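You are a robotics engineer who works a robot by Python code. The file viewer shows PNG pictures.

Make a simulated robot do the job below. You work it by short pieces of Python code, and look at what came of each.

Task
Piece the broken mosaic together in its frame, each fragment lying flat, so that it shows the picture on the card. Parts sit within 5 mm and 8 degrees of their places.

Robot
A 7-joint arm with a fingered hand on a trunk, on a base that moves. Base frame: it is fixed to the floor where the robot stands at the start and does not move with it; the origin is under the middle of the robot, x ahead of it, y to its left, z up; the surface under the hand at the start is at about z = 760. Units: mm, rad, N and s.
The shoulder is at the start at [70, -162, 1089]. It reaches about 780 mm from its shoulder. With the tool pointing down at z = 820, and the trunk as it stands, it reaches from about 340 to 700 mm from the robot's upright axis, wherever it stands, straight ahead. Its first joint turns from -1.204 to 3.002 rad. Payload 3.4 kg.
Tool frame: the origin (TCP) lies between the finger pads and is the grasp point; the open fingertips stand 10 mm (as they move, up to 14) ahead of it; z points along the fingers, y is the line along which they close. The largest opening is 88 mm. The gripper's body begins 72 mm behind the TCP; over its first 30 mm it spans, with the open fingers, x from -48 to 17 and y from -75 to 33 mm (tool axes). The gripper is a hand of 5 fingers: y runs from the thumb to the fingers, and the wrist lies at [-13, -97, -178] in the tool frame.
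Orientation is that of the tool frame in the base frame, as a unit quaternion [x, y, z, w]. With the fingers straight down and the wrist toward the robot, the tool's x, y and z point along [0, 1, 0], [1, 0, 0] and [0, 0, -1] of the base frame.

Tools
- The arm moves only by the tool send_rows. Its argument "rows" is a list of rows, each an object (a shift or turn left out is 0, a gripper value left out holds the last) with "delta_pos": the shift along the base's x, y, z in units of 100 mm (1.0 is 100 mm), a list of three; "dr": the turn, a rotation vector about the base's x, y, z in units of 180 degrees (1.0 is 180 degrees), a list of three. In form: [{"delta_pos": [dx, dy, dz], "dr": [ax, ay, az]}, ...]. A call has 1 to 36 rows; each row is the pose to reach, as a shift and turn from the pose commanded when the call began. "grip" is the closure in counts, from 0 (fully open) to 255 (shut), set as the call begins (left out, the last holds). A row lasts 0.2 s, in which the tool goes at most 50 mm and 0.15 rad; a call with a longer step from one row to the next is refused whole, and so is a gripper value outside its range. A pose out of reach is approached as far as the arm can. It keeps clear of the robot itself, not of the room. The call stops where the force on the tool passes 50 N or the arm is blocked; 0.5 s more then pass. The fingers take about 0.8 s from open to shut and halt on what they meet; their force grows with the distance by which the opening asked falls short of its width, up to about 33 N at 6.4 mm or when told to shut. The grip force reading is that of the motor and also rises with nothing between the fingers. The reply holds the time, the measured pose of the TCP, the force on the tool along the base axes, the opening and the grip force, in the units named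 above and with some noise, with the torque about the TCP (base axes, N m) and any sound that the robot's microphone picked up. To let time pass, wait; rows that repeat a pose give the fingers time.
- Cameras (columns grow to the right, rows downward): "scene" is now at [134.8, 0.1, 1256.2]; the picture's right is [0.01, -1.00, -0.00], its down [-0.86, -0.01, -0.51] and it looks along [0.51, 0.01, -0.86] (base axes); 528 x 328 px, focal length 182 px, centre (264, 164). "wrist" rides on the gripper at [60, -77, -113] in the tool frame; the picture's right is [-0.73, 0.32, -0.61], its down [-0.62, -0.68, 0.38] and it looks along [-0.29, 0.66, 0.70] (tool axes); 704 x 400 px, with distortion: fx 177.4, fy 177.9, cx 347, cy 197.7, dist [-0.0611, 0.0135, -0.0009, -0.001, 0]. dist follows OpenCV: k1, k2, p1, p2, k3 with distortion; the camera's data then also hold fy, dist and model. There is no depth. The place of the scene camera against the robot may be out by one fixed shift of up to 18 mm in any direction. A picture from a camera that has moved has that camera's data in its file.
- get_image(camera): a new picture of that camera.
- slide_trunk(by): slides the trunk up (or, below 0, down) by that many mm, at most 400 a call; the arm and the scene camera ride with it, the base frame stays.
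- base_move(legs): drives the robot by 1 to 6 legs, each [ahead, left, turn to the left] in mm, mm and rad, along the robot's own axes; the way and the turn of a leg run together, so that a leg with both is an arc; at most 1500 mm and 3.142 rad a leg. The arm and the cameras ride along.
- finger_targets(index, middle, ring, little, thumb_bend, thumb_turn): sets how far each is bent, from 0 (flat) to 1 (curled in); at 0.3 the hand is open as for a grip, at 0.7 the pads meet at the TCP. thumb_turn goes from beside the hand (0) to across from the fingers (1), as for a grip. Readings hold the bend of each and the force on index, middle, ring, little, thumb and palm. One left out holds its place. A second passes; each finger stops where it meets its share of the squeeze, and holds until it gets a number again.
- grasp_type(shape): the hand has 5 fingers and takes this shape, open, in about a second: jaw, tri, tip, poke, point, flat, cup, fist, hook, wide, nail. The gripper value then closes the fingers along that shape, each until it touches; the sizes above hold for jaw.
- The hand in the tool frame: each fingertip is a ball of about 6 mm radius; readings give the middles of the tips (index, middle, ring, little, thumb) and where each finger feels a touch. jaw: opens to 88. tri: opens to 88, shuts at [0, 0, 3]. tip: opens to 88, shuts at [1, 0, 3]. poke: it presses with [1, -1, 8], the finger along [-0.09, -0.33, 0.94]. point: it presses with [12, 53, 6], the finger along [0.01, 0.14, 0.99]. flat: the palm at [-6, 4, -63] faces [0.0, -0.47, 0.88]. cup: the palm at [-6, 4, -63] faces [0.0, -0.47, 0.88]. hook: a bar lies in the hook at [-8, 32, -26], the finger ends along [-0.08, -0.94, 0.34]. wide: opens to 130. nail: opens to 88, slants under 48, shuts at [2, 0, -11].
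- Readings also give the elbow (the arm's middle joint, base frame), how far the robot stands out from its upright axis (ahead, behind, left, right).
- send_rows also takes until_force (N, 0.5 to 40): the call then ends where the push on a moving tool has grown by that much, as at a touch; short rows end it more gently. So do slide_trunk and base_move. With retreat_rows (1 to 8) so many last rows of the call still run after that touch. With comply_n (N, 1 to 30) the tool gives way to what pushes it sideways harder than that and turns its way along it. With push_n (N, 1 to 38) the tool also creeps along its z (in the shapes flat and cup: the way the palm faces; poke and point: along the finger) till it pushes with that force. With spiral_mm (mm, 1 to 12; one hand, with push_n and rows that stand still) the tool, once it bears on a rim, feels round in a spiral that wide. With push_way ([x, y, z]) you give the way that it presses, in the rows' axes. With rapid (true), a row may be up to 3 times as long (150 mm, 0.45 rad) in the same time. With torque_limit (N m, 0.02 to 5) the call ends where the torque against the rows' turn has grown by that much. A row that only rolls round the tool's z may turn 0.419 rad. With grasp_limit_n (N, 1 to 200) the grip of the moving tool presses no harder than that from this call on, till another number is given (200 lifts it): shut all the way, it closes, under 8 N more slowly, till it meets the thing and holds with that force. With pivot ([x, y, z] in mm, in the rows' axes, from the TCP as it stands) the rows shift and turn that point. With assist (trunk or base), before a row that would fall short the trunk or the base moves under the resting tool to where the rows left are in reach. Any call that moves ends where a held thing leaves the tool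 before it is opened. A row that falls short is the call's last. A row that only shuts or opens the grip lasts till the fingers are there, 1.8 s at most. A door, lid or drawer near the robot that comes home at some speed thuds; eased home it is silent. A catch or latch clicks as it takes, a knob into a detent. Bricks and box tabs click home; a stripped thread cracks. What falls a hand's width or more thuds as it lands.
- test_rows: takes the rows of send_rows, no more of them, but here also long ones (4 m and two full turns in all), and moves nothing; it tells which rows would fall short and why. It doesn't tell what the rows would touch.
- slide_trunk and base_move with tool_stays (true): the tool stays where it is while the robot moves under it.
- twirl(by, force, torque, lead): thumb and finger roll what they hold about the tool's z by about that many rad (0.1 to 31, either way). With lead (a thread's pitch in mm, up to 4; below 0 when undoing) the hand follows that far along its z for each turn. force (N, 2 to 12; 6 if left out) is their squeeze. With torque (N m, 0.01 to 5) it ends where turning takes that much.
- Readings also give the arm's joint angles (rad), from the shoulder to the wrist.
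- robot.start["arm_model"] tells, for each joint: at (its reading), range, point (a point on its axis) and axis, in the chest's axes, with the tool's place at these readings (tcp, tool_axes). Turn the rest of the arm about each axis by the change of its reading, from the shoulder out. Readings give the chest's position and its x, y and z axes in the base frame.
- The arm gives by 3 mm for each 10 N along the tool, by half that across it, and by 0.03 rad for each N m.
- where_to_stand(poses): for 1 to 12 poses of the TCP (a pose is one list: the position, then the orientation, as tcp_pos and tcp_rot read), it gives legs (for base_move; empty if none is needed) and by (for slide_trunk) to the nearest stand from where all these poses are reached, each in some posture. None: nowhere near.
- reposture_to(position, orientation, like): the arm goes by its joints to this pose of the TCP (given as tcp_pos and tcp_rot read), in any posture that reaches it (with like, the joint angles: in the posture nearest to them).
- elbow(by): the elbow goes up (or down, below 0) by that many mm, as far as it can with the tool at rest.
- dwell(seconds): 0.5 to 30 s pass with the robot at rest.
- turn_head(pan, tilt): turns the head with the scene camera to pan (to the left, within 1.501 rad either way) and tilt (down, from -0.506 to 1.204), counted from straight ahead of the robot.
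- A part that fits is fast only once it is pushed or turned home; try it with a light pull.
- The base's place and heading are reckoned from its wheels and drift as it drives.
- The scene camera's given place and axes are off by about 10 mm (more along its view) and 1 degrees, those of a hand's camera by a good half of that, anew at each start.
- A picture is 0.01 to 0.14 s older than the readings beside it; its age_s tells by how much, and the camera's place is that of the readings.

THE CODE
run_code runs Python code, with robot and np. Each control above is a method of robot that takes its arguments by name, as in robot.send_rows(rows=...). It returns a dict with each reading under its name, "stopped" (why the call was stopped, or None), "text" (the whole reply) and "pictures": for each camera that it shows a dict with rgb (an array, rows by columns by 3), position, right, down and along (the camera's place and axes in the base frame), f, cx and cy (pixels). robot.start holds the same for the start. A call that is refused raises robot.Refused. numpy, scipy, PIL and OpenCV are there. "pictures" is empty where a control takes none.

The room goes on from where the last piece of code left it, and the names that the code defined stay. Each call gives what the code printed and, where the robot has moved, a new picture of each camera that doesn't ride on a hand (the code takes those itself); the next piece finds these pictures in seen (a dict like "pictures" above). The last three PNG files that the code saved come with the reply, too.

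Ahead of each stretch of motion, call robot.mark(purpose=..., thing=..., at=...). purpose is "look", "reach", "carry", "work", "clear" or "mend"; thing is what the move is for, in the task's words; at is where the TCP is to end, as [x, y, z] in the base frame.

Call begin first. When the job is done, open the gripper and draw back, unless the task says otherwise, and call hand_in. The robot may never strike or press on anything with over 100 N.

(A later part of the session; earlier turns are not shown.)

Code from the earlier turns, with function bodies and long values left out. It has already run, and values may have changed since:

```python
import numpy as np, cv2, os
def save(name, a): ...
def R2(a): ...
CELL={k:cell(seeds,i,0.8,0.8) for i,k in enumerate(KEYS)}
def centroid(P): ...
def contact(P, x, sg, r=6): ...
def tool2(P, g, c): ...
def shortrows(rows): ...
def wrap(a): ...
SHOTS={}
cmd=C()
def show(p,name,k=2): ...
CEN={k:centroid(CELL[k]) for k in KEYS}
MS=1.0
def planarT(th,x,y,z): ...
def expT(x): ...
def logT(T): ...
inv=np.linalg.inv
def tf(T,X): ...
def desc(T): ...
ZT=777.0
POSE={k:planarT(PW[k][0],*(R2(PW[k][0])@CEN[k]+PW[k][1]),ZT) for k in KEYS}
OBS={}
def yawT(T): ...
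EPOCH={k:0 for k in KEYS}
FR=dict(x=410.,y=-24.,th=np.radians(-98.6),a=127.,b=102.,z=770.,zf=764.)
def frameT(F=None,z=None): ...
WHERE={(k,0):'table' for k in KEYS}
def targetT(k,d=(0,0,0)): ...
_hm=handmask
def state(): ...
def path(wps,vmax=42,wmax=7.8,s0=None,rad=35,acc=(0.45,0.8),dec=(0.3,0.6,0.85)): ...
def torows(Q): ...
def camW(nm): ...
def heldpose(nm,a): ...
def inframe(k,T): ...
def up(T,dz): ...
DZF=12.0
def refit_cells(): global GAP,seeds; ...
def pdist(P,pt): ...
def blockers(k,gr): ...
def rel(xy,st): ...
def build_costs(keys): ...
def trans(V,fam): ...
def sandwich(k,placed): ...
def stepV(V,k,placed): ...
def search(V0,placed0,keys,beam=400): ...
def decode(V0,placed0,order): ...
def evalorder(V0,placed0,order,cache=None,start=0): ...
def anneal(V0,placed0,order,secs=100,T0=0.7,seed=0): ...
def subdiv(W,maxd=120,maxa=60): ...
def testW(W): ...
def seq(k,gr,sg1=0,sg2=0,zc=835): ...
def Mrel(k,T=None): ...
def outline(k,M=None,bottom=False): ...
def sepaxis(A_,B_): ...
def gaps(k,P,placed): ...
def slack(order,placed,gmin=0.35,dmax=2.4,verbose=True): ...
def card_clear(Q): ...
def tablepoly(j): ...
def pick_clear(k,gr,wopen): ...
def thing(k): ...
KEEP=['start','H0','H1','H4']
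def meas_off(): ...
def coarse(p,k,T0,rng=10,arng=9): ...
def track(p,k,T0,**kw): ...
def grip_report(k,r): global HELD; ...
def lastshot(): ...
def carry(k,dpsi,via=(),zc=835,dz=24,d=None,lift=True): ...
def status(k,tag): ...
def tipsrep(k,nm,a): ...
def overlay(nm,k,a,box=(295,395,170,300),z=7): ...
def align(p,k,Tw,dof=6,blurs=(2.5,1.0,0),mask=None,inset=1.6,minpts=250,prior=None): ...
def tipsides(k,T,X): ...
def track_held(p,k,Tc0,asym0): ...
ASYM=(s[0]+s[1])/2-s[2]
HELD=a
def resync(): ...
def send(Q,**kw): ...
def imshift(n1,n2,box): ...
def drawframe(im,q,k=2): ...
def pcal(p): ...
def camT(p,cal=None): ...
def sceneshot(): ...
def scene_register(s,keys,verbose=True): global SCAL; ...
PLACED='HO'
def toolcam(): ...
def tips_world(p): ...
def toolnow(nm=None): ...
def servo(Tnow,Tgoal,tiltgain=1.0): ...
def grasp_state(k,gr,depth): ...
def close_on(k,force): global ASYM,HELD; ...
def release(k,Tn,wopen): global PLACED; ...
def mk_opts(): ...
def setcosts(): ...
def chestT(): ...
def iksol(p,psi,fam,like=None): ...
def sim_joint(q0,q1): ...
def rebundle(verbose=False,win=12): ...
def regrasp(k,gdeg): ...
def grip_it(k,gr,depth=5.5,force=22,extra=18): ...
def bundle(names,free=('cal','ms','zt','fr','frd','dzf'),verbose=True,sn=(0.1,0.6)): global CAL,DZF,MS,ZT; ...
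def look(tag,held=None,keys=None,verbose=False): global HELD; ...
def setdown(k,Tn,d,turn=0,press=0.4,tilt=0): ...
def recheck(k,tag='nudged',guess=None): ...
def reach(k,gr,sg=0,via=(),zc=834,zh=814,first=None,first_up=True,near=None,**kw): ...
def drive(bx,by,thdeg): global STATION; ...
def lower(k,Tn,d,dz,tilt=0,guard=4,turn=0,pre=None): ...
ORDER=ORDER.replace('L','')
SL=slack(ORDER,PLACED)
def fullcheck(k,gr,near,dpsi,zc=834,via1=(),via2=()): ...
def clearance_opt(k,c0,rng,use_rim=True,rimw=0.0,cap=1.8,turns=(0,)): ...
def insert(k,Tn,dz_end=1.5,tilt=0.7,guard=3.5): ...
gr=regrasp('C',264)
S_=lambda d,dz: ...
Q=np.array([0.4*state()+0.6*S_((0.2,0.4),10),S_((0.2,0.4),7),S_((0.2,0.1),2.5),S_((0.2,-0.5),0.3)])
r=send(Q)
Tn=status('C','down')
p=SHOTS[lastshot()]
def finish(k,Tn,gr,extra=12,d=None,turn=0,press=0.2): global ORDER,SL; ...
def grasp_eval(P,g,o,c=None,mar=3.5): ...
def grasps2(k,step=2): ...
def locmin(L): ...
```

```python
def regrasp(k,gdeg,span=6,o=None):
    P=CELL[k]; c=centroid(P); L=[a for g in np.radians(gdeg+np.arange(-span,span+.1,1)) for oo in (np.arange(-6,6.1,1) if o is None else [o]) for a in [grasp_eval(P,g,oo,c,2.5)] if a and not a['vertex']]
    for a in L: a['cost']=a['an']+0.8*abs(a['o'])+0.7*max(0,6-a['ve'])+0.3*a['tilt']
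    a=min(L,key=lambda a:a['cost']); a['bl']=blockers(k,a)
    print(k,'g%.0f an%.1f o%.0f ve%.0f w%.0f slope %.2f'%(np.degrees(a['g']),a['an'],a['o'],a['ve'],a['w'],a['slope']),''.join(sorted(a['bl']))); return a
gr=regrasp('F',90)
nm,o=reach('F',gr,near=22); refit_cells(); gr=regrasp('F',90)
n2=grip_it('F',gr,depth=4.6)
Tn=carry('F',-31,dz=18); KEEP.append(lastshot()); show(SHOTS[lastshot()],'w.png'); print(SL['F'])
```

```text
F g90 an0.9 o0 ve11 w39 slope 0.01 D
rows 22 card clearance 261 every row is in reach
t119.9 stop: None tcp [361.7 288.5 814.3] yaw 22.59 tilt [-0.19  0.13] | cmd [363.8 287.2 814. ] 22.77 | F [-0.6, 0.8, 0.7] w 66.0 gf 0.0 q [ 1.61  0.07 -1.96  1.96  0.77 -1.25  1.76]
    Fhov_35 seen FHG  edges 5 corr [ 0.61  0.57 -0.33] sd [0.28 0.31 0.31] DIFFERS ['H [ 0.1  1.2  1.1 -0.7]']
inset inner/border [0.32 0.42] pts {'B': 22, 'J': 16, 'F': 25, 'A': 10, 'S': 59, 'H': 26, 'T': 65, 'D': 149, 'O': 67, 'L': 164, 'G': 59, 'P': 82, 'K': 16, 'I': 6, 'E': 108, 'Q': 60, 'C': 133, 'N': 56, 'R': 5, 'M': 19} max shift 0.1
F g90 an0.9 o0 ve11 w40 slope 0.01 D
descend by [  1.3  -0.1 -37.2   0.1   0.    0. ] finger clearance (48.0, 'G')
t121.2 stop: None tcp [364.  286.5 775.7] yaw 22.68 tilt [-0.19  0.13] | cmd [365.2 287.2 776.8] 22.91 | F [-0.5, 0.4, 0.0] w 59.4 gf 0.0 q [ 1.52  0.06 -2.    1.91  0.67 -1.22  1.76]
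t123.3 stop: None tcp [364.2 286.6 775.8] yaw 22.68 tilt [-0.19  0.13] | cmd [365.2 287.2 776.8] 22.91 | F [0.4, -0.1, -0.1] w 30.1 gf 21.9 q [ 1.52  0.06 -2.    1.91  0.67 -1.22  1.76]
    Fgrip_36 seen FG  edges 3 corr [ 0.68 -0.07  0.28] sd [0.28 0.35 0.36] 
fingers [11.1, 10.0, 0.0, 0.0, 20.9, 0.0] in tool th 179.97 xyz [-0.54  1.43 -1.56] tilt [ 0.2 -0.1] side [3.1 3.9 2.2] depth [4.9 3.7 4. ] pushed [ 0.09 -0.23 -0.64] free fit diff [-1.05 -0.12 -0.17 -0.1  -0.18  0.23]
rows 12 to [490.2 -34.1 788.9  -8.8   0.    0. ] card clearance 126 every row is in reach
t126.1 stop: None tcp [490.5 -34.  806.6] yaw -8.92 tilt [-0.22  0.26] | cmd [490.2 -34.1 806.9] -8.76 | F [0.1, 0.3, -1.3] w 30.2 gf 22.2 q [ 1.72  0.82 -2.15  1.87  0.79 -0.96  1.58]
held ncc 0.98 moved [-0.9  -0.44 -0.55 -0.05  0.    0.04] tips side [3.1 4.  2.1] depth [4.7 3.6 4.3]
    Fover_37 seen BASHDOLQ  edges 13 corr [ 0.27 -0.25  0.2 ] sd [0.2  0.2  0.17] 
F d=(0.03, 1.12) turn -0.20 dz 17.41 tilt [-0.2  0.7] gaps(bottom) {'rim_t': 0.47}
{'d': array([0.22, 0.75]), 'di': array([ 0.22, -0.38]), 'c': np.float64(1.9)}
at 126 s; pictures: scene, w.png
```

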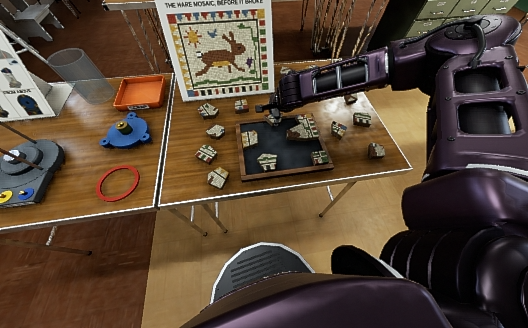

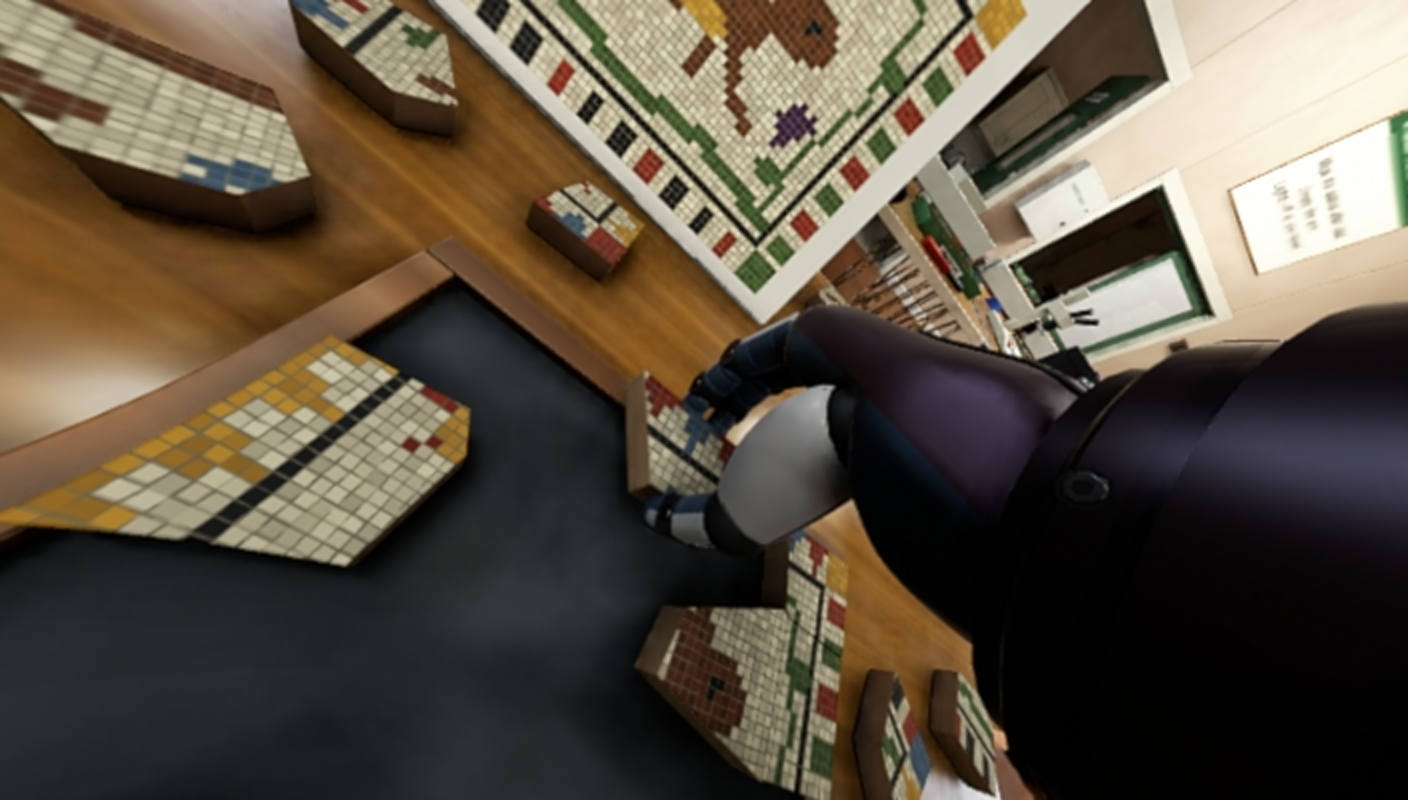

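```python
r=lower('F',Tn,SL['F']['di'],1.5,tilt=0.7,pre=9); Tn=status('F','low')
assert abs(Mrel('F',Tn)[2,3]-1.5)<1.2 and not r['stopped']
nm=finish('F',Tn,gr,extra=11)
gr=regrasp('D',208); fullcheck('D',gr,-32,140)
```

```text
t127.3 stop: None tcp [487.7 -34.4 789.7] yaw -8.92 tilt [0.26 0.22] | cmd [488.7 -34.  790.9] -8.55 | F [-1.1, 0.2, -0.9] w 30.2 gf 22.3 q [ 1.68  0.82 -2.15  1.86  0.73 -0.96  1.61]
held ncc 0.98 moved [-0.29 -0.11 -0.09  0.02  0.01 -0.03] tips side [3.1 4.  2.1] depth [4.6 3.5 4.3]
    Flow_38 seen BASHDOLQ  edges 11 corr [-0.65 -1.04 -0.44] sd [0.19 0.19 0.16] 
F d=(0.45, -0.51) turn -0.27 dz 1.79 tilt [-0.3  0.4] gaps(bottom) {'rim_t': 1.96}
t128.6 stop: None tcp [490.3 -35.8 788.2] yaw -8.44 tilt [0.66 0.11] | cmd [490.  -34.  788.9] -8.28 | F [-0.2, -1.4, 1.0] w 30.1 gf 22.0 q [ 1.67  0.82 -2.14  1.86  0.72 -0.95  1.61]
mean force None
t130.0 stop: None tcp [489.6 -35.3 787.4] yaw -8.44 tilt [0.66 0.11] | cmd [490.  -34.  788.9] -8.28 | F [-0.7, -0.4, 0.5] w 53.7 gf 0.0 q [ 1.66  0.82 -2.14  1.86  0.71 -0.95  1.62]
    Ffree_39 seen BFASHDOLQ  edges 11 corr [-0.17 -0.26  0.72] sd [0.18 0.19 0.16] 
F free fit d=(-0.62, -0.16) turn 0.56 dz -0.07 tilt [-0.1 -0.1] | flat d=(-0.66, -0.21) turn 0.57 dz 0.00 tilt [0. 0.] gaps {'rim_t': 1.39}
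D(-0.1,0.1)c1.9 Q(-0.6,-0.8)c0.9 G(-1.1,-1.1)c0.7 T(0.0,1.0)c1.1 A(-0.0,-0.0)c1.3 B(-0.9,-0.0)c1.1 R(-0.0,-1.1)c1.9 J(-1.3,1.3)c0.2 I(-0.0,-0.0)c1.2 N(-0.0,-1.1)c0.9 E(-0.0,-0.0)c1.2 P(-1.2,-0.0)c1.4 K(-0.0,-0.0)c1.4 viol 0.14
D g207 an6.8 o0 ve8 w50 slope -0.22 AT
D -33>108 [522. 164.] [440. -30.] True
at 130 s; pictures: scene
```

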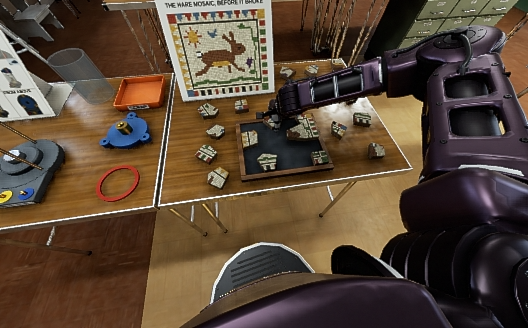

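```python
names=list(SHOTS)
_=bundle([n for n in names if n in KEEP or n in names[-22:]],verbose=True)
HL={}
for k,n1,n2 in (('L','Ldown_23','Lfree_24'),('S','Slow_28','Sfree_29'),('C','Cdown_33','Cfree_34'),('F','Flow_38','Ffree_39')):
    Fi=inv(frameT()); t1,t2=Fi@toolnow(n1),Fi@toolnow(n2); dc=SHOTS[n2]['cmd']-SHOTS[n1]['cmd']
    af=OBS[(n2,k,EPOCH[k])]; p1=SHOTS[n1]; ah=align(p1,k,camT(p1)@af['Tc'],6,(1,0,0),mask=_hm(p1))
    Th=camW(n2)@ah['Tc']; Tf_=camW(n2)@af['Tc']
    print(k,'commanded',np.r_[dc[:2]@R2(FR['th']),dc[2:]].round(2),'hand moved',(t2[:3,3]-t1[:3,3]).round(2),round(wrap(yawT(t2)-yawT(t1)),2),'| piece in hand moved',((Fi@Tf_)[:3,3]-(Fi@Th)[:3,3]).round(2),round(yawT(Tf_)-yawT(Th),2),'| tool y in frame',(t1[:2,1]).round(1))
for k in PLACED: print(k,inframe(k,POSE[k]))
```

```text
cal [-0.87 -0.35  0.17  1.94  1.66  2.19] +- [0.04 0.03 0.05 0.17 0.15 0.19]
ms [99.51] +- [0.07]
zt [778.23] +- [0.2]
fr [-172.6   407.8   -29.16] +- [0.08 0.17 0.17]
frd [125.59 100.74 776.68] +- [0.1  0.1  0.21]
dzf [12.12] +- [0.04]
rms 0.58 worst [(('Lfree_24', 'M'), 2.1), (('Cover_32', 'O'), 2.1), (('Lfree_24', 'H'), 2.0), (('Ldown_23', 'H'), 1.8), (('Ldown_23', 'M'), 1.4)]
shot noise rms [0.07 0.06 0.07 0.49 0.53 0.52]
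L commanded [-0.13 -0.2  -0.8  -0.16] hand moved [-0.45 -0.62 -0.53] -0.5 | piece in hand moved [-0.28 -0.22  0.65] -0.28 | tool y in frame [0.1 1. ]
S commanded [ 1.49  0.34 -1.67  0.26] hand moved [ 1.58 -0.09 -1.6 ] 0.49 | piece in hand moved [-0.26 -0.22 -0.2 ] -0.17 | tool y in frame [-1.  -0.1]
C commanded [-1.16 -1.13 -0.91  1.8 ] hand moved [-1.79 -1.29 -1.23] 1.98 | piece in hand moved [0.26 0.91 0.33] 0.21 | tool y in frame [-0.2 -1. ]
F commanded [-0.22  1.26 -1.99  0.27] hand moved [-0.74  1.64 -2.78] 0.49 | piece in hand moved [-0.33 -1.27  0.89] 0.34 | tool y in frame [-0.  1.]
H d=(0.23, 0.04) turn 0.40 dz 0.00 tilt [0. 0.]
O d=(0.71, -0.60) turn -0.11 dz 0.00 tilt [0. 0.]
M d=(-0.38, -1.68) turn -0.13 dz 0.00 tilt [0. 0.]
L d=(0.16, -0.12) turn -0.62 dz 0.00 tilt [0. 0.]
S d=(1.23, -0.28) turn -0.12 dz 0.00 tilt [0. 0.]
C d=(-0.41, -0.17) turn 0.71 dz 0.00 tilt [0. 0.]
F d=(-0.68, -0.19) turn 0.57 dz 0.00 tilt [0. 0.]
at 130 s; pictures: none, as the robot has not moved
```

```python
for n_,e in (('Mnudged_17',EPOCH['M']-1),('Mnudged_18',EPOCH['M'])):
    p=SHOTS[n_]; print(n_,tipsides('M',camT(p)@OBS[(n_,'M',e)]['Tc'],tips_world(p))[0].round(1),p['read']['finger forces'],p['read'].get('touch'),p['read']['fingertips'][4])
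nm=lastshot(); p=SHOTS[nm]; s,d=tipsides('F',camT(p)@inv(camW(nm))@POSE['F'],tips_world(p)); print('F now',s.round(1),d.round(1))
Fo=POSE['F'].copy()
for dd in ((-0.68,1.5),(0,1.5),(0.3,1.0)):
    POSE['F']=targetT('F',(*dd,0)); slack(ORDER,PLACED)
POSE['F']=Fo
```

```text
Mnudged_17 [18.  18.9  5.9] [0.0, 0.0, 0.0, 0.0, 0.7, 0.0] [None, None, None, None, [-0.7, -27.0, 1.5]] [0.0, -33.4, 2.3]
Mnudged_18 [19.  19.4  5.5] [0.1, 0.1, 0.0, 0.1, 2.1, 0.1] [None, None, None, None, [-1.1, -27.4, 3.5]] [-0.4, -33.7, 3.0]
F now [14.3 17.3  9.8] [6.3 5.5 5.9]
D(-0.4,0.4)c1.9 Q(-0.6,-0.8)c0.9 G(-1.1,-1.1)c0.7 T(-0.0,0.7)c1.0 A(-0.0,-0.0)c1.4 B(-0.3,-0.0)c1.1 R(0.0,-1.1)c1.9 J(-0.0,0.2)c0.8 I(0.0,-0.0)c1.3 N(0.5,-1.1)c0.9 E(-0.0,-0.0)c1.2 P(-1.1,-0.0)c1.3 K(-0.0,-0.0)c1.4 viol 0.00
D(-0.0,-0.1)c1.9 Q(-0.6,-0.8)c0.9 G(-1.1,-1.1)c0.7 T(-0.1,0.3)c1.1 A(-0.0,-0.0)c1.4 B(-0.1,-0.0)c1.1 R(0.0,-1.1)c1.9 J(-0.0,-0.0)c1.0 I(0.0,-0.0)c1.2 N(0.5,-1.1)c0.9 E(-0.0,-0.0)c1.2 P(-0.9,-0.0)c1.1 K(-0.0,-0.0)c1.3 viol 0.00
D(-0.0,-0.1)c1.9 Q(-0.6,-0.8)c0.9 G(-1.1,-1.1)c0.7 T(-0.1,0.3)c1.1 A(-0.0,-0.0)c1.4 B(-0.1,-0.0)c1.1 R(0.0,-1.1)c1.9 J(-0.0,-0.0)c1.0 I(0.0,-0.0)c1.2 N(0.5,-1.1)c0.9 E(-0.0,-0.0)c1.2 P(-0.9,-0.0)c1.1 K(-0.0,-0.0)c1.3 viol 0.00
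at 130 s; pictures: none, as the robot has not moved
```

```python
def fvec(u,v,z=0): return np.r_[R2(FR['th'])@np.array([u,v],float),z,0,0,0]
g0=state(); Q=np.array([g0+fvec(0,2.2,1.8),g0+fvec(0.2,4.2,1.8),g0+fvec(0.9,5.4,1.8),g0+fvec(1.2,6.2,1.8)])
robot.mark(purpose='work',thing=thing('F'),at=[float(v) for v in Q[-1][:3]])
r=send(Q); print(r['finger forces']); nm=recheck('F',guess=targetT('F',(0,1.4,0))); SL=slack(ORDER,PLACED)
nm,o=reach('D',gr,near=-32,first=(state()+fvec(0,-2.5,5))[:4]); refit_cells()
```

```text
t131.3 stop: None tcp [496.  -37.4 789.6] yaw -8.44 tilt [0.66 0.11] | cmd [495.9 -36.1 790.7] -8.28 | F [-0.3, 1.0, -0.5] w 51.5 gf 0.1 q [ 1.67  0.81 -2.14  1.83  0.73 -0.94  1.59]
[0.0, 0.0, 0.0, 0.1, 0.5, 0.1]
    Fnudged_40 seen BFASHDOLQ  edges 12 corr [-1.22  0.19 -0.28] sd [0.18 0.18 0.16] 
F free fit d=(-0.20, 1.02) turn -0.06 dz 0.13 tilt [0.1 0.3] | flat d=(-0.14, 1.11) turn -0.05 dz 0.00 tilt [0. 0.] gaps {'rim_t': 0.32}
D(-0.2,0.0)c1.9 Q(-0.6,-0.8)c0.9 G(-1.1,-1.1)c0.7 T(-0.0,0.4)c1.0 A(-0.0,-0.0)c1.4 B(-0.2,-0.0)c1.1 R(-0.0,-1.1)c1.9 J(-0.0,-0.0)c0.9 I(0.0,-0.0)c1.2 N(0.4,-1.1)c0.9 E(-0.0,-0.0)c1.2 P(-0.9,-0.0)c1.1 K(-0.0,-0.0)c1.3 viol 0.00
rows 8 card clearance 119 every row is in reach
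t133.6 stop: None tcp [522.4 165.9 812.8] yaw -32.77 tilt [0.05 0.16] | cmd [521.9 164.4 814. ] -32.74 | F [-0.9, -1.0, -0.8] w 50.6 gf 0.1 q [ 1.71  0.06 -2.15  1.4   1.18 -1.28  2.07]
    Dhov_41 seen AHDE  edges 3 corr [ 0.53 -0.31 -0.38] sd [0.23 0.25 0.2 ] 
inset inner/border [0.33 0.42] pts {'B': 46, 'J': 16, 'F': 30, 'A': 144, 'S': 59, 'H': 26, 'T': 65, 'D': 222, 'O': 67, 'L': 164, 'G': 76, 'P': 82, 'K': 16, 'I': 6, 'E': 118, 'Q': 72, 'C': 133, 'N': 56, 'R': 5, 'M': 19} max shift 0.6
at 134 s; pictures: scene
```

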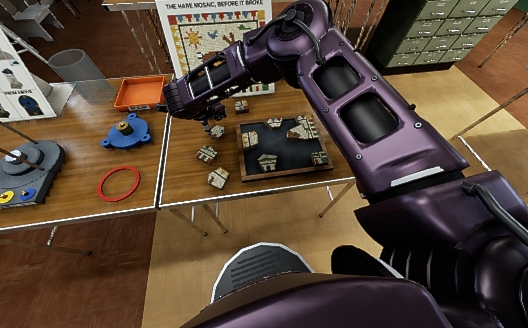

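```python
for oo in (4,2,0,-2,-4,-6):
    a=grasp_eval(CELL['D'],np.radians(207),oo,mar=-5); print(oo,a and (round(a['an'],1),round(a['ve'],1),round(a['slope'],2)))
gr=regrasp('D',207,o=2)
n2=grip_it('D',gr,depth=5.5)
def tipsrel(k): p=SHOTS[lastshot()]; return (toolcam()@HELD['Tc'])[:3,3].round(2)
print(tipsrel('D'))
robot.mark(purpose='carry',thing=thing('D'),at=[440.,-30.,789.])
r=send(path([(*cmd.p[:2],832,cmd.psi)])); nm,o=look('Dup',held='D'); print(tipsrel('D'),r['bend'],r['fingertips'])
```

```text
4 (np.float64(8.0), np.float64(3.7), np.float64(-0.25))
2 (np.float64(8.0), np.float64(5.7), np.float64(-0.25))
0 (np.float64(8.0), np.float64(7.8), np.float64(-0.25))
-2 (np.float64(8.0), np.float64(9.8), np.float64(-0.25))
-4 (np.float64(8.0), np.float64(10.6), np.float64(-0.25))
-6 (np.float64(8.0), np.float64(8.6), np.float64(-0.25))
D g208 an7.4 o2 ve6 w50 slope -0.25 AOT
descend by [  2.    0.7 -37.1   1.1   0.    0. ] finger clearance (14.8, 'E')
t135.5 stop: None tcp [524.7 165.2 777.1] yaw -31.85 tilt [-0.21  0.14] | cmd [523.9 165.2 776.9] -31.67 | F [0.4, -0.6, -0.9] w 68.5 gf 0.1 q [ 1.62  0.04 -2.17  1.34  1.11 -1.24  2.08]
t137.5 stop: None tcp [524.4 164.9 777.6] yaw -31.85 tilt [-0.21  0.14] | cmd [523.9 165.2 776.9] -31.67 | F [0.3, -0.4, 0.2] w 38.6 gf 22.0 q [ 1.62  0.04 -2.17  1.34  1.11 -1.24  2.08]
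    Dgrip_42 seen AHDE  edges 1 corr [0.41 0.74 0.65] sd [0.21 0.24 0.18] 
fingers [10.9, 10.2, 0.0, 0.0, 20.7, 0.1] in tool th -62.38 xyz [-0.7  -1.11 -1.81] tilt [ 0.  -0.2] side [3.7 4.1 2.6] depth [5.5 4.6 4.6] pushed [ 0.25  0.24 -0.44] free fit diff [-1.25 -0.61  0.12  0.79 -0.13  0.9 ]
[-0.7  -1.11 -1.81]
t138.6 stop: None tcp [523.7 164.9 831.3] yaw -31.85 tilt [-0.17  0.3 ] | cmd [523.9 165.2 832. ] -31.67 | F [0.1, 0.1, -0.4] w 37.6 gf 22.3 q [ 1.76  0.07 -2.14  1.42  1.21 -1.28  2.04]
held ncc 0.96 moved [-0.91 -0.19 -0.88  0.55 -0.1   0.76] tips side [4.1 4.6 2.3] depth [6.4 5.4 5.3]
    Dup_43 seen AHE  edges 6 corr [ 0.98 -0.26  0.09] sd [0.23 0.26 0.2 ] 
[-0.35 -1.55 -2.61] [0.51, 0.53, 1.0, 1.0, 0.55, 1.0] [[7.1, 27.1, 3.6], [-8.1, 25.6, 2.7], [-21.5, -5.3, -54.1], [-30.5, -6.2, -58.9], [0.7, -28.6, 2.9]]
at 139 s; pictures: scene
```

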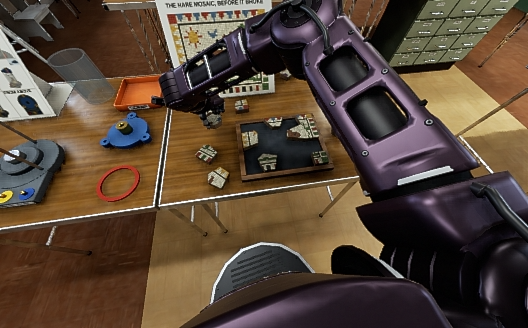

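```python
ag=OBS[('Dgrip_42','D',EPOCH['D'])]; BIAS=expT(0.75*logT(inv(ag['Tc'])@inv(camW('Dgrip_42'))@POSE['D'])); print(logT(BIAS).round(2))
def heldnow():
    T=heldpose(lastshot(),HELD); return T if HELD.get('con') else T@BIAS
def status(k,tag):
    nm,o=look(k+tag,held=k); Tn=heldnow(); M=Mrel(k,Tn)
    print(k,inframe(k,Tn),'gaps(bottom)',gaps(k,outline(k,M,True),PLACED),'in tool',(toolcam()@HELD['Tc']@BIAS)[:3,3].round(1)); return Tn
def close_on(k,force):
    global HELD,ASYM,BIAS
    r=send(np.array([state()]*3),grip=255,grasp_limit_n=force)
    for i in range(3):
        if r['grasp_force']>0.75*min(force,28): break
        r=send(np.array([state()]*2))
    Tp=POSE[k].copy(); wh=WHERE[(k,EPOCH[k])]; EPOCH[k]+=1; WHERE[(k,EPOCH[k])]=wh
    n2,o=look(k+'grip'); p=SHOTS[n2]
    a=dict(o[k]); Tcon=inv(camW(n2))@POSE[k]; BIAS=expT(0.75*logT(inv(a['Tc'])@Tcon)); HELD=a
    s,d=tipsides(k,camT(p)@a['Tc'],tips_world(p)); ASYM=(s[0]+s[1])/2-s[2]; s,d=tipsides(k,camT(p)@Tcon,tips_world(p))
    print('fingers',r['finger forces'],'in tool',desc(toolcam()@Tcon),'side',s.round(1),'depth',d.round(1),'pushed',logT(inv(Tp)@POSE[k])[2:5].round(2),'bias',logT(BIAS).round(2)); return n2
def carry(k,dpsi,via=(),zc=835,dz=24,d=None,lift=True,wmax=7.8):
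    Tn=heldnow(); d=SL[k]['di'] if d is None else d
    g=servo(Tn,up(targetT(k,(*d,0)),0),0.0); g[3]=cmd.psi+dpsi+wrap(g[3]-cmd.psi-dpsi); g[4:]=0
    h=g.copy(); h[2]+=dz; t_=g.copy(); t_[2]=zc
    Q=path(([(*cmd.p[:2],zc,cmd.psi)] if lift else [])+list(via)+[t_,h],rad=30,wmax=wmax)
    if len(Q)>36: raise RuntimeError('too long %d'%len(Q))
    s,t=shortrows(torows(np.vstack([Q,[g]])[-36:])); cc=card_clear(Q); print('rows',len(Q),'to',g.round(1),'card clearance %.0f'%cc,t)
    if s or cc<10: raise RuntimeError('path not ok')
    robot.mark(purpose='carry',thing=thing(k),at=[float(v) for v in g[:3]])
    send(Q); Tn=status(k,'over'); KEEP.append(lastshot()); return Tn
Tn=carry('D',140,lift=False); show(SHOTS[lastshot()],'w.png'); print(SL['D'])
```

```text
[ 0.94  0.46 -0.09 -0.59  0.1  -0.66]
rows 21 to [439.7 -27.5 789.1 109.6   0.    0. ] card clearance 141 every row is in reach
t143.5 stop: None tcp [439.4 -29.1 811.9] yaw 109.70 tilt [-0.23 -0.04] | cmd [439.7 -27.5 813.1] 109.59 | F [-0.4, -0.7, -0.6] w 37.0 gf 21.5 q [ 1.49  0.82 -1.81  1.33  2.27 -1.23 -1.62]
held ncc 0.96 moved [-0.68 -0.3   0.38  0.38  0.29 -0.27] tips side [4.6 5.  1.8] depth [6.3 5.1 5.1]
    Dover_44 seen BFSOLGCM  edges 30 corr [ 0.02 -0.3   0.4 ] sd [0.19 0.2  0.17] 
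D d=(0.07, -0.96) turn 0.57 dz 23.59 tilt [0.1 0.6] gaps(bottom) {'O': 1.18, 'F': 2.9} in tool [-0.8 -1.5 -1.7]
{'d': array([-0.2 ,  0.02]), 'di': array([-0.34, -0.01]), 'c': np.float64(1.9)}
at 144 s; pictures: scene, w.png
```

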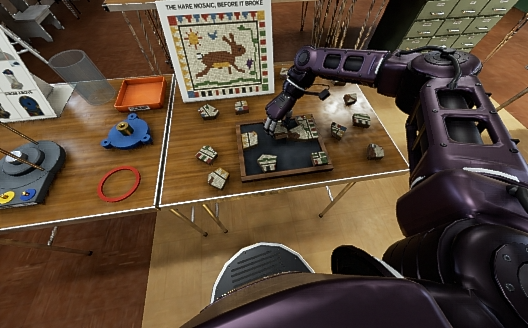

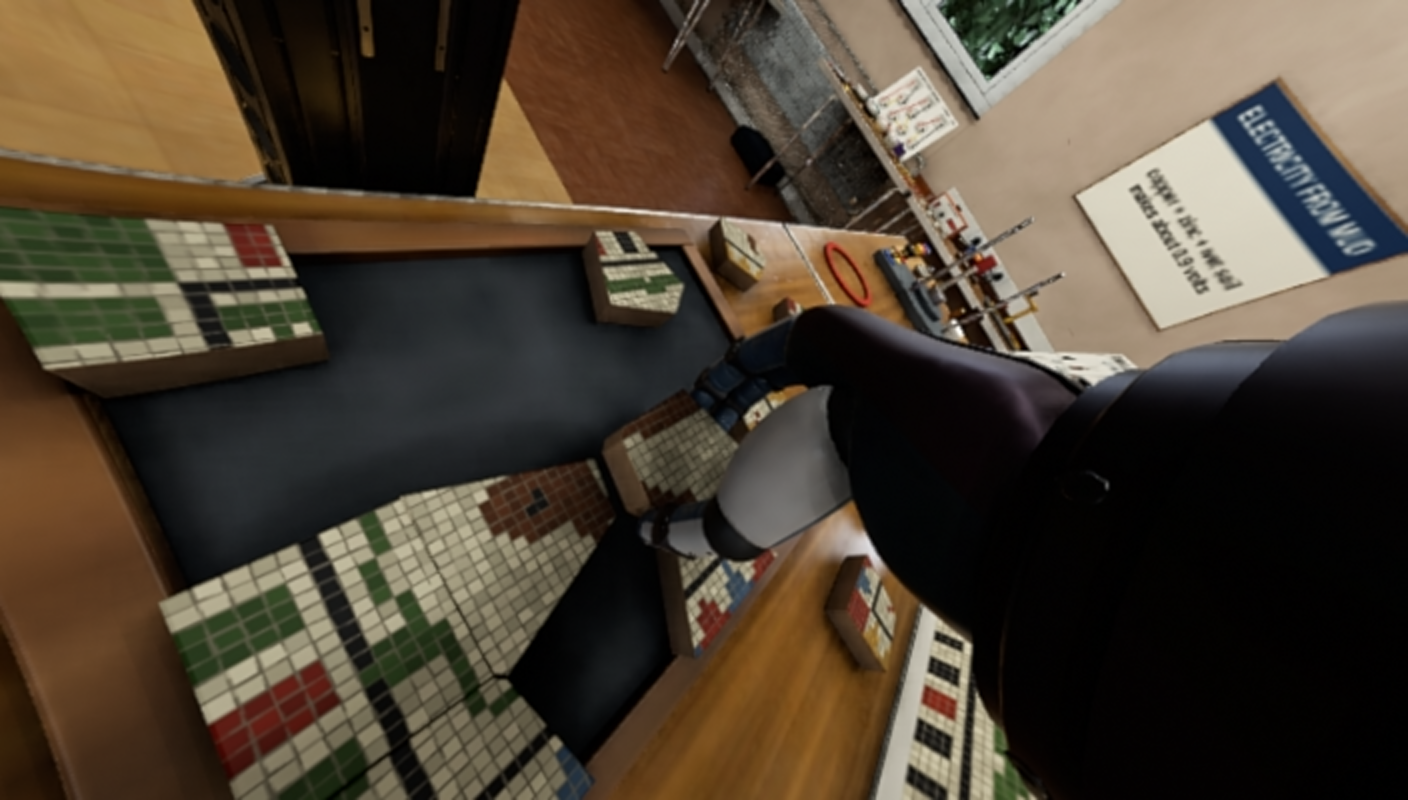

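```python
def finger_room(k,Tn,d,opens=(0,3,6)):
    p=SHOTS[lastshot()]; X=tf(toolnow(),np.array(p['read']['fingertips'])[[0,1,4]]); D=inv(frameT(z=ZT+DZF))@targetT(k,(*d,0))@inv(Tn); Xf=tf(D,X); ey=(D@toolnow())[:2,1]; out=[]
    for i,sg in((0,1),(1,1),(2,-1)):
        out.append([min([(round(float(pdist(outline(j,Mrel(j)),Xf[i,:2]+sg*ey*o_)),1),j) for j in PLACED if j!=k]) for o_ in opens])
    print('tip depth',(-Xf[:,2]).round(1),'room',out)
finger_room('D',Tn,SL['D']['d'])
Tn=insert('D',Tn,dz_end=1.5)
```

```text
tip depth [5.5 4.5 4.4] room [[(47.5, 'O'), (46.4, 'H'), (43.9, 'H')], [(37.3, 'F'), (39.2, 'H'), (36.7, 'H')], [(9.2, 'O'), (9.5, 'O'), (9.8, 'O')]]
entry [-0.34 -0.01] c1.80 rim stage [-0.34 -0.01] c1.80 turn 0
t145.2 stop: None tcp [441.4 -27.8 790.8] yaw 109.11 tilt [ 0.25 -0.07] | cmd [440.7 -27.2 791. ] 109.02 | F [0.2, 0.1, -0.8] w 36.4 gf 21.8 q [ 1.44  0.8  -1.8   1.3   2.25 -1.2  -1.64]
held ncc 0.64 moved [-33.9  -66.55  -1.57   0.95  -4.18  -2.14] tips side [2.6 1.4 0.6] depth [ -5.9 -14.7   9.3]
    Dlow_45 seen BFOLGCM  edges 24 corr [ 0.07 -0.53  0.31] sd [0.19 0.2  0.17] 
D d=(0.48, -4.13) turn 7.26 dz -0.25 tilt [-34.6  17.9] gaps(bottom) {'O': -5.27} in tool [ 3.9 -0.8  0.6]
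at 145 s; pictures: scene
```

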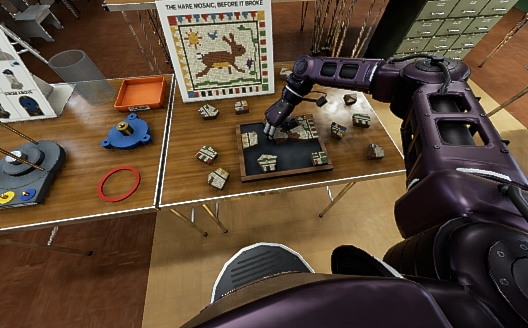

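```python
nm=lastshot(); p=SHOTS[nm]; pv=SHOTS['Dover_44']
a_prev=track_held(pv,'D',OBS[('Dgrip_42','D',EPOCH['D'])]['Tc'],ASYM); print(a_prev['ncc'])
save('r.png',np.hstack([overlay('Dover_44','D',a_prev,box=(280,390,170,300)),overlay(nm,'D',a_prev,box=(280,390,170,300))]))
print(cmd.last['finger forces'],cmd.last['fingertips'],cmd.last['touch'])
```

```text
0.963755623324853
[10.6, 10.0, 0.0, 0.1, 20.6, 0.0] [[7.3, 26.5, 3.1], [-8.1, 25.6, 2.7], [-21.3, -4.0, -55.3], [-31.4, -4.7, -60.3], [-0.6, -27.7, 1.8]] [[6.7, 23.3, 2.8], [-6.6, 21.1, 2.5], None, None, [-1.1, -24.2, 3.3]]
at 145 s; pictures: r.png
```

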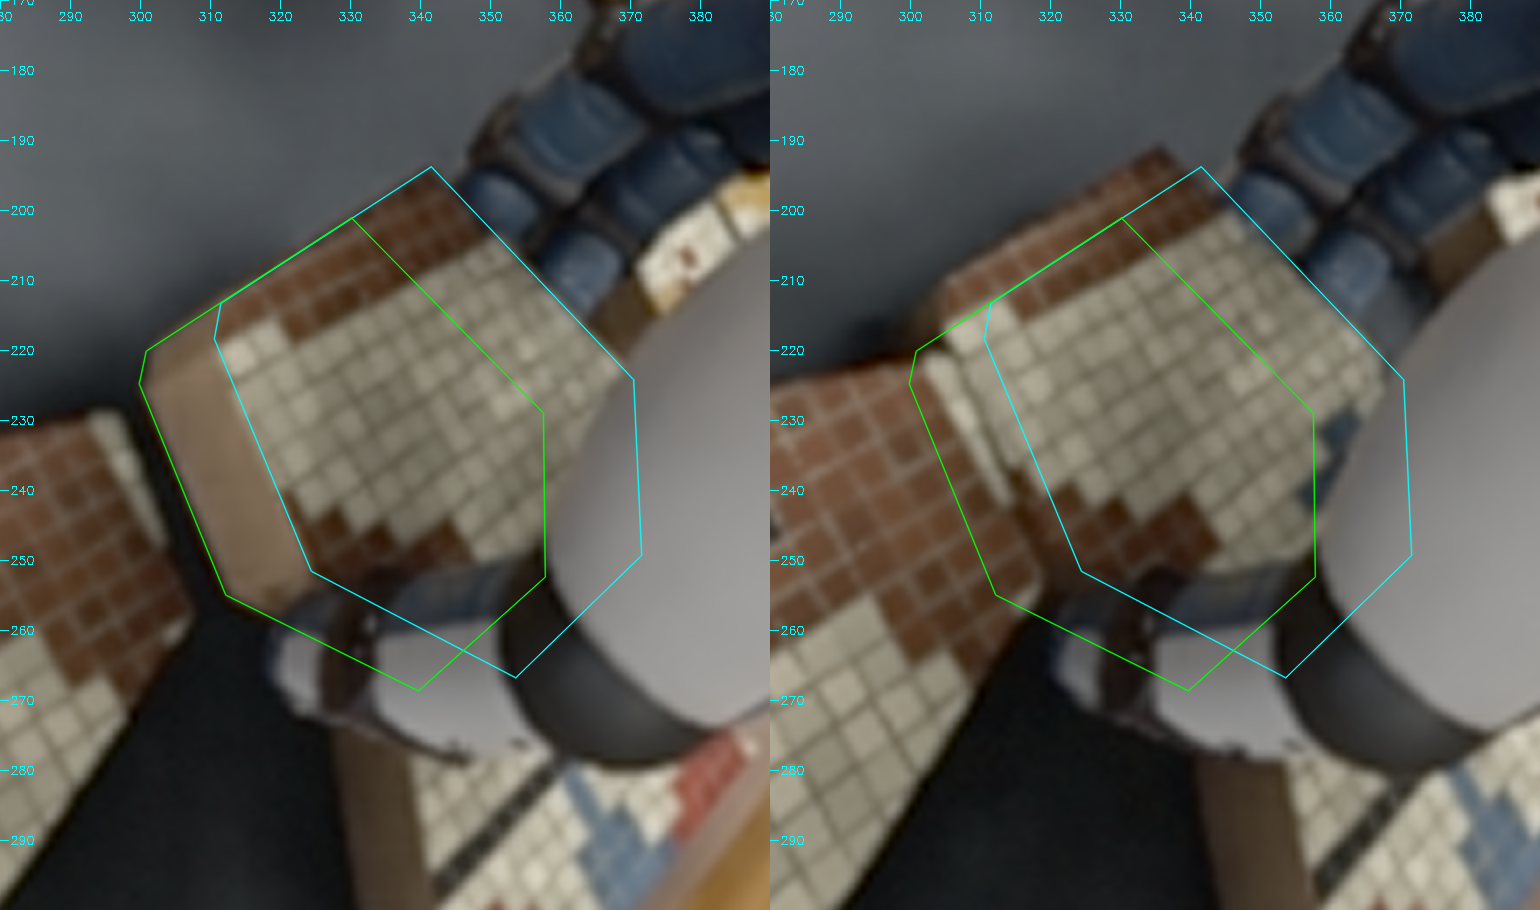

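```python
def track_held(p,k,Tc0,asym0):
    X=tips_world(p); T0=camT(p)@Tc0; Tt=camT(p)@inv(toolcam()); mk=_hm(p)
    def prior(T):
        s,d=tipsides(k,T,X); return np.array([((s[0]+s[1])/2-s[2]-asym0)/1.2])
    best=align(p,k,T0,6,(1,0),mask=mk,prior=prior)
    if best and best['ncc']>0.945 and np.abs(logT(inv(T0)@best['T'])).max()<3: return best
    for dx in (0,4,-4,8,-8):
        for rot in (0,-8,8,-16,16):
            A_=Tt@planarT(0,0,0,3); Rk=A_@expT([0,np.radians(rot)*100,0,dx,0,0])@inv(A_)
            a=align(p,k,Rk@T0,6,(2,1),mask=mk,prior=prior)
            if a and np.abs(logT(inv(T0)@a['T'])[:3]).max()<50: a=align(p,k,a['T'],6,(0,),mask=mk,prior=prior)
            else: a=None
            if a and (best is None or a['ncc']>best['ncc']): best=a
        if best['ncc']>0.955: break
    return best
HELD=track_held(p,'D',a_prev['Tc'],ASYM); print(HELD['ncc'],logT(inv(a_prev['Tc'])@HELD['Tc']).round(2)); Tn=heldnow()
print(inframe('D',Tn),gaps('D',outline('D',Mrel('D',Tn),True),PLACED),gaps('D',outline('D',Mrel('D',Tn)),PLACED),desc(toolcam()@HELD['Tc']@BIAS))
print(tf(inv(camT(p)@HELD['Tc']@BIAS),tips_world(p)).round(1),((CELL['D']-CEN['D'])*MS).round(1))
for k in 'OLF': print(k,inframe(k,POSE[k]),'| now',inframe(k,heldpose(nm,OBS[(nm,k,EPOCH[k])])),'| before',inframe(k,heldpose('Dover_44',OBS[('Dover_44',k,EPOCH[k])])))
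save('r.png',overlay(nm,'D',HELD,box=(280,390,170,300)))
```

```text
0.9632605638227157 [ 4.35 -0.35  1.68  1.8  -4.44 -0.87]
d=(0.78, -4.08) turn 1.05 dz 1.23 tilt [-0.1 -2.3] {'O': 0.08, 'F': 5.07} {'O': 0.05, 'F': 5.79} th -63.01 xyz [ 3.99 -1.05 -0.87] tilt [1.8 0.9]
[[-23.  -15.6  -3.4]
 [-29.2  -1.4  -3.5]
 [ 21.7  16.1  -3.2]] [[ 11.4  26.6]
 [-14.2  26.7]
 [-28.4   9.1]
 [-14.6 -27.4]
 [ 21.5 -23.8]
 [ 24.1 -20.9]
 [ 27.1   4. ]]
O d=(0.73, -0.65) turn -0.13 dz 0.00 tilt [0. 0.] | now d=(0.97, -0.79) turn -0.11 dz 0.23 tilt [-0.3 -0. ] | before d=(0.77, -0.66) turn -0.13 dz 0.21 tilt [-0.3  0.2]
L d=(0.17, -0.16) turn -0.62 dz 0.00 tilt [0. 0.] | now d=(0.25, -0.08) turn -0.29 dz 0.38 tilt [0.9 0.5] | before d=(0.11, -0.16) turn -0.68 dz 0.32 tilt [0.6 0.3]
F d=(-0.21, 1.09) turn -0.03 dz 0.00 tilt [0. 0.] | now d=(-0.19, 1.06) turn 0.00 dz 0.09 tilt [-0.1 -0.2] | before d=(-0.05, 0.97) turn -0.08 dz 0.17 tilt [-0.2 -0.2]
at 145 s; pictures: r.png
```

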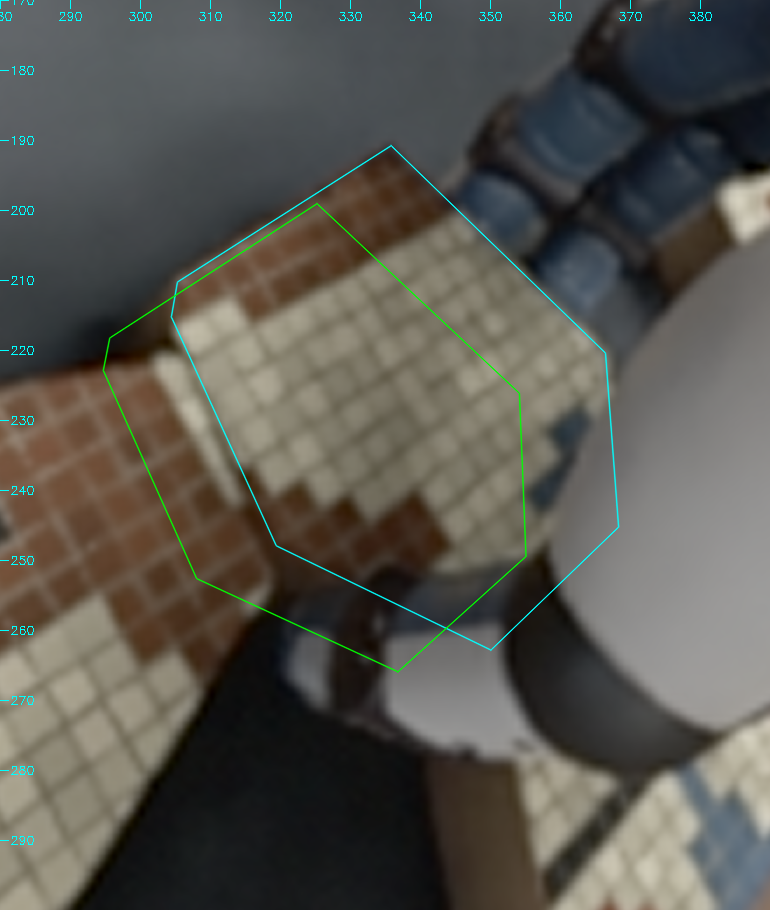

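```python
g=servo(Tn,up(targetT('D',(-0.3,0.0,0)),1.3),0.9); m_=0.4*state()+0.6*g; m_[2]+=0.8
r=send(np.array([m_,g])); Tn=status('D','low')
```

```text
t145.9 stop: None tcp [444.7 -28.  789.4] yaw 108.29 tilt [-1.6   0.56] | cmd [444.9 -26.8 791. ] 107.97 | F [0.5, -0.4, -1.2] w 36.4 gf 21.9 q [ 1.43  0.78 -1.79  1.24  2.28 -1.23 -1.65]
held ncc 0.97 moved [ 1.46  1.14 -0.06 -0.22 -0.03 -0.32] tips side [4.  4.8 2.3] depth [3.9 4.1 3.5]
    Dlow_46 seen BFOLGCM  edges 23 corr [ 0.39 -0.48 -0.21] sd [0.19 0.19 0.16] DIFFERS ['C [ 0.2 -1.1 -0.6 -0.8]']
D d=(-0.17, -0.48) turn 0.00 dz 0.61 tilt [ 0.9 -1.2] gaps(bottom) {'O': 2.05, 'F': 1.98} in tool [ 3.9 -0.8 -0.6]
at 146 s; pictures: scene
```

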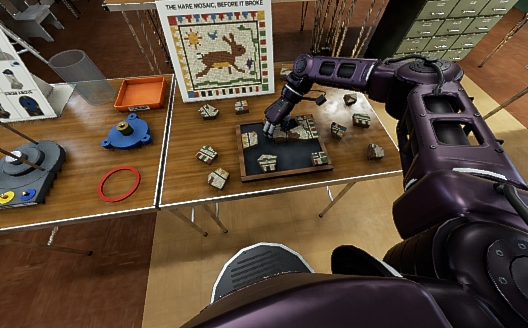

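```python
nm=finish('D',Tn,gr,extra=11,d=(-0.2,0.15),press=0.9)
for k,gd,near,dp in (('Q',262,-57,222),('Q',82,120,-136),('Q',192,-130,222),('G',186,-47,134),('T',268,53,114),('R',180,58,23),('P',80,69,-87),('P',8,-2,-88)):
    g_=regrasp(k,gd); fullcheck(k,g_,near,dp)
```

```text
t146.6 stop: None tcp [445.8 -28.2 789.9] yaw 108.29 tilt [-1.58  0.44] | cmd [445.6 -26.9 789.5] 107.98 | F [0.4, -0.6, -1.1] w 36.4 gf 22.0 q [ 1.43  0.77 -1.79  1.23  2.28 -1.24 -1.65]
mean force None
t148.0 stop: None tcp [446.3 -27.8 788.2] yaw 108.29 tilt [-1.58  0.44] | cmd [445.6 -26.9 789.5] 107.98 | F [0.5, -0.4, -0.2] w 62.2 gf 0.1 q [ 1.43  0.78 -1.79  1.23  2.28 -1.24 -1.66]
    Dfree_47 seen BFDOLGCM  edges 23 corr [-0.17 -0.1   0.18] sd [0.18 0.18 0.16] 
D free fit d=(0.25, 0.96) turn 0.06 dz 0.36 tilt [-0.1  0.6] | flat d=(-0.05, 0.99) turn 0.01 dz 0.00 tilt [0. 0.] gaps {'O': 1.77, 'F': 0.89}
Q(-0.4,-0.7)c0.7 G(-1.1,-0.9)c0.6 T(-0.0,0.7)c1.2 A(0.1,-0.0)c1.1 B(-0.4,-0.0)c1.1 R(-0.2,-1.1)c1.9 J(-0.1,0.3)c0.8 I(-0.1,-0.1)c1.2 N(0.2,-1.1)c1.0 E(-0.0,-0.0)c1.3 P(-1.1,-0.0)c1.3 K(-0.0,-0.0)c1.3 viol 0.00
Q g262 an8.1 o0 ve11 w45 slope 0.27 G
Q -59>163 [ 403. -240.] [347.  83.] True 
Q g82 an8.1 o0 ve6 w45 slope -0.27 G
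Q 121>-17 [ 403. -240.] [347.  83.] False [(403, -240, 834, 121), (403, -240, 775, 121)] (row 2: joint 3, 6 at its end (1 is at the shoulder); short by 66.0 mm and 0.07 rad; anoth
Q g191 an11.7 o0 ve8 w46 slope -0.40 C
Q -130>92 [ 403. -241.] [347.  84.] False [(403, -241, 834, -130), (403, -241, 775, -130)] (row 5: joint 3, 6 at its end (1 is at the shoulder); short by 24.0 mm and 2.182 rad; anot
G g185 an5.7 o0 ve8 w56 slope -0.19 P
G -48>86 [348. 189.] [394.  70.] True 
T g269 an3.7 o0 ve14 w43 slope -0.12 JP
T 56>170 [ 286. -312.] [434.  17.] False [(434, 17, 834, 170), (434, 17, 812, 170)] (row 6: joint 3, 6 at its end (1 is at the shoulder); short by 35.0 mm and 0.192 rad; the 
R g181 an0.7 o0 ve14 w55 slope 0.01 MN
R 59>82 [ 422. -348.] [325. -71.] False [(422, -348, 775, 59)] (row 3: joint 5, 6 at its end (1 is at the shoulder); short by 30.0 mm and 0.0 rad; anothe
P g79 an6.8 o0 ve6 w43 slope 0.23 CT
P 68>-20 [ 532. -370.] [391.  21.] False [(532, -370, 834, 68), (532, -370, 775, 68)] (row 2: joint 5, 6 at its end (1 is at the shoulder); short by 183.0 mm and 0.367 rad; ano
P g8 an3.2 o0 ve10 w41 slope -0.10 GK
P -3>-91 [ 531. -370.] [390.  21.] False [(390, 21, 834, -91), (390, 21, 812, -91)] (row 7: joint 3, 6 at its end (1 is at the shoulder); short by 80.0 mm and 2.147 rad; anot
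at 148 s; pictures: scene
```

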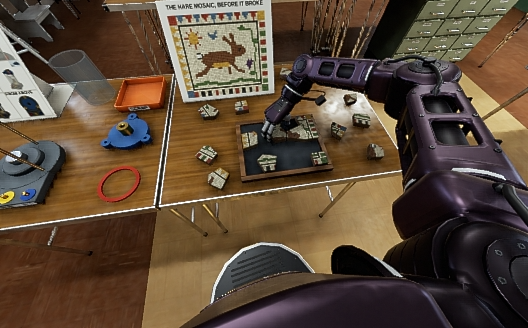

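```python
for oo in (4,2,0,-2,-4,-6,-8):
    a=grasp_eval(CELL['Q'],np.radians(262),oo,mar=-5); print(oo,a and (round(a['an'],1),round(a['ve'],1),round(a['slope'],2)))
gr=regrasp('Q',262,o=-1.5)
nm,o=reach('Q',gr,near=-57); refit_cells(); gr=regrasp('Q',262,o=-1.5)
GOFF=np.array([0.5,0.8,0])*0+np.array([-0.3,0.5,0])
n2=grip_it('Q',gr,depth=4.8,force=200); print(cmd.last['text'][:420])
```

```text
4 (np.float64(8.1), np.float64(9.4), np.float64(0.27))
2 (np.float64(8.1), np.float64(11.5), np.float64(0.27))
0 (np.float64(8.1), np.float64(10.9), np.float64(0.27))
-2 (np.float64(8.1), np.float64(8.9), np.float64(0.27))
-4 (np.float64(8.1), np.float64(6.9), np.float64(0.27))
-6 (np.float64(8.1), np.float64(4.8), np.float64(0.27))
-8 (np.float64(8.1), np.float64(2.8), np.float64(0.27))
Q g262 an8.1 o-2 ve9 w46 slope 0.27 G
rows 25 card clearance 196 every row is in reach
t153.5 stop: None tcp [ 401.5 -241.1  812.2] yaw -59.62 tilt [-0.06  0.22] | cmd [ 402.5 -240.1  814. ] -59.44 | F [-0.7, 0.1, 0.5] w 62.2 gf 0.0 q [ 1.64  1.28 -2.01  1.95  0.79 -1.38  1.9 ]
    Qhov_48 seen STOLPQN  edges 3 corr [ 0.14  0.08 -0.27] sd [0.23 0.23 0.18] 
inset inner/border [0.33 0.42] pts {'B': 46, 'J': 16, 'F': 30, 'A': 195, 'S': 59, 'H': 26, 'T': 73, 'D': 227, 'O': 67, 'L': 164, 'G': 76, 'P': 91, 'K': 16, 'I': 6, 'E': 137, 'Q': 78, 'C': 133, 'N': 56, 'R': 5, 'M': 19} max shift 0.1
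Q g262 an8.1 o-2 ve9 w46 slope 0.27 G
descend by [  0.6  -0.6 -37.2   0.1   0.    0. ] finger clearance (29.4, 'R')
t154.7 stop: None tcp [ 403.5 -241.3  775.6] yaw -59.62 tilt [-0.17  0.19] | cmd [ 403.1 -240.7  776.8] -59.31 | F [-0.2, -0.4, 0.7] w 63.9 gf 0.0 q [ 1.59  1.23 -2.09  1.89  0.74 -1.29  1.99]
t156.7 stop: None tcp [ 403.7 -241.2  775.9] yaw -59.62 tilt [-0.17  0.19] | cmd [ 403.1 -240.7  776.8] -59.31 | F [0.0, -0.2, -0.1] w 31.0 gf 32.9 q [ 1.59  1.23 -2.09  1.89  0.74 -1.29  1.99]
    Qgrip_49 seen STLPQN  edges 1 corr [0.53 0.05 0.19] sd [0.22 0.21 0.18] 
fingers [15.7, 15.9, 0.0, 0.0, 31.6, 0.0] in tool th -6.16 xyz [-0.65 -0.74 -2.26] tilt [ 0.  -0.2] side [3.7 3.  3.6] depth [5.2 5.1 6. ] pushed [-3.35 -0.88  1.06] bias [-0.06  0.58 -0.15 -0.31 -0.33 -0.51]
time_s: 156.7
tcp_pos: [403.7, -241.2, 775.9]
tcp_rot: [0.965, 0.262, -0.001, -0.002]
contact_force: [0.0, -0.2, -0.1]
mean force: [-0.01, -0.02, 0.14]
ft_torque: [0.02, 0.04, 0.03]
width: 31.0
grasp_force: 32.9
shape: tri
bend: [0.55, 0.53, 0.98, 0.99, 0.55, 1.0]
finger forces: [15.7, 15.9, 0.0, 0.0, 31.6, 0.0]
fingertips: [[7.0, 23.2, 2.9], [-9.0, 24.2, 2.7], [-20.7, -5.1, -49.8], [-29.8, -7.2, -55.4], [1.8, -26.9,
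at 157 s; pictures: scene
```

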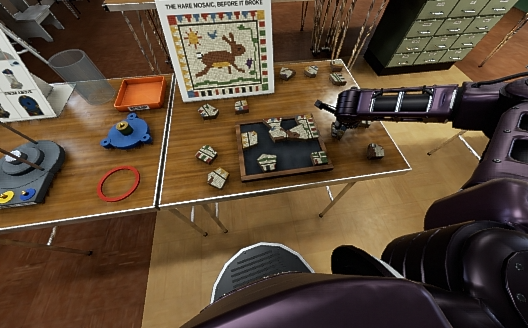

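```python
Tn=carry('Q',222); show(SHOTS[lastshot()],'w.png'); print(SL['Q'],cmd.last['fingertips'])
```

```text
rows 32 to [345.4  84.9 788.7 165.1   0.    0. ] card clearance 231 would fall short: row 25, 26, 27, 28, 29, 30, 31, 32, 33 (row 25: joint 3, 7 at its end (1 is at the shoulder); short by 6.0 mm and 2.758 rad; another posture of the arm reaches the last pose; with assist the robot looks for a place from which the rows are in reach)
Traceback (most recent call last):
  File "code103", line 2, in <module>
    Tn=carry('Q',222); show(SHOTS[lastshot()],'w.png'); print(SL['Q'],cmd.last['fingertips'])
  File "code96", line 26, in carry
    if s or cc<10: raise RuntimeError('path not ok')
                   ^^^^^^^^^^^^^^^^^^^^^^^^^^^^^^^^^
RuntimeError: path not ok
at 157 s; pictures: scene
```

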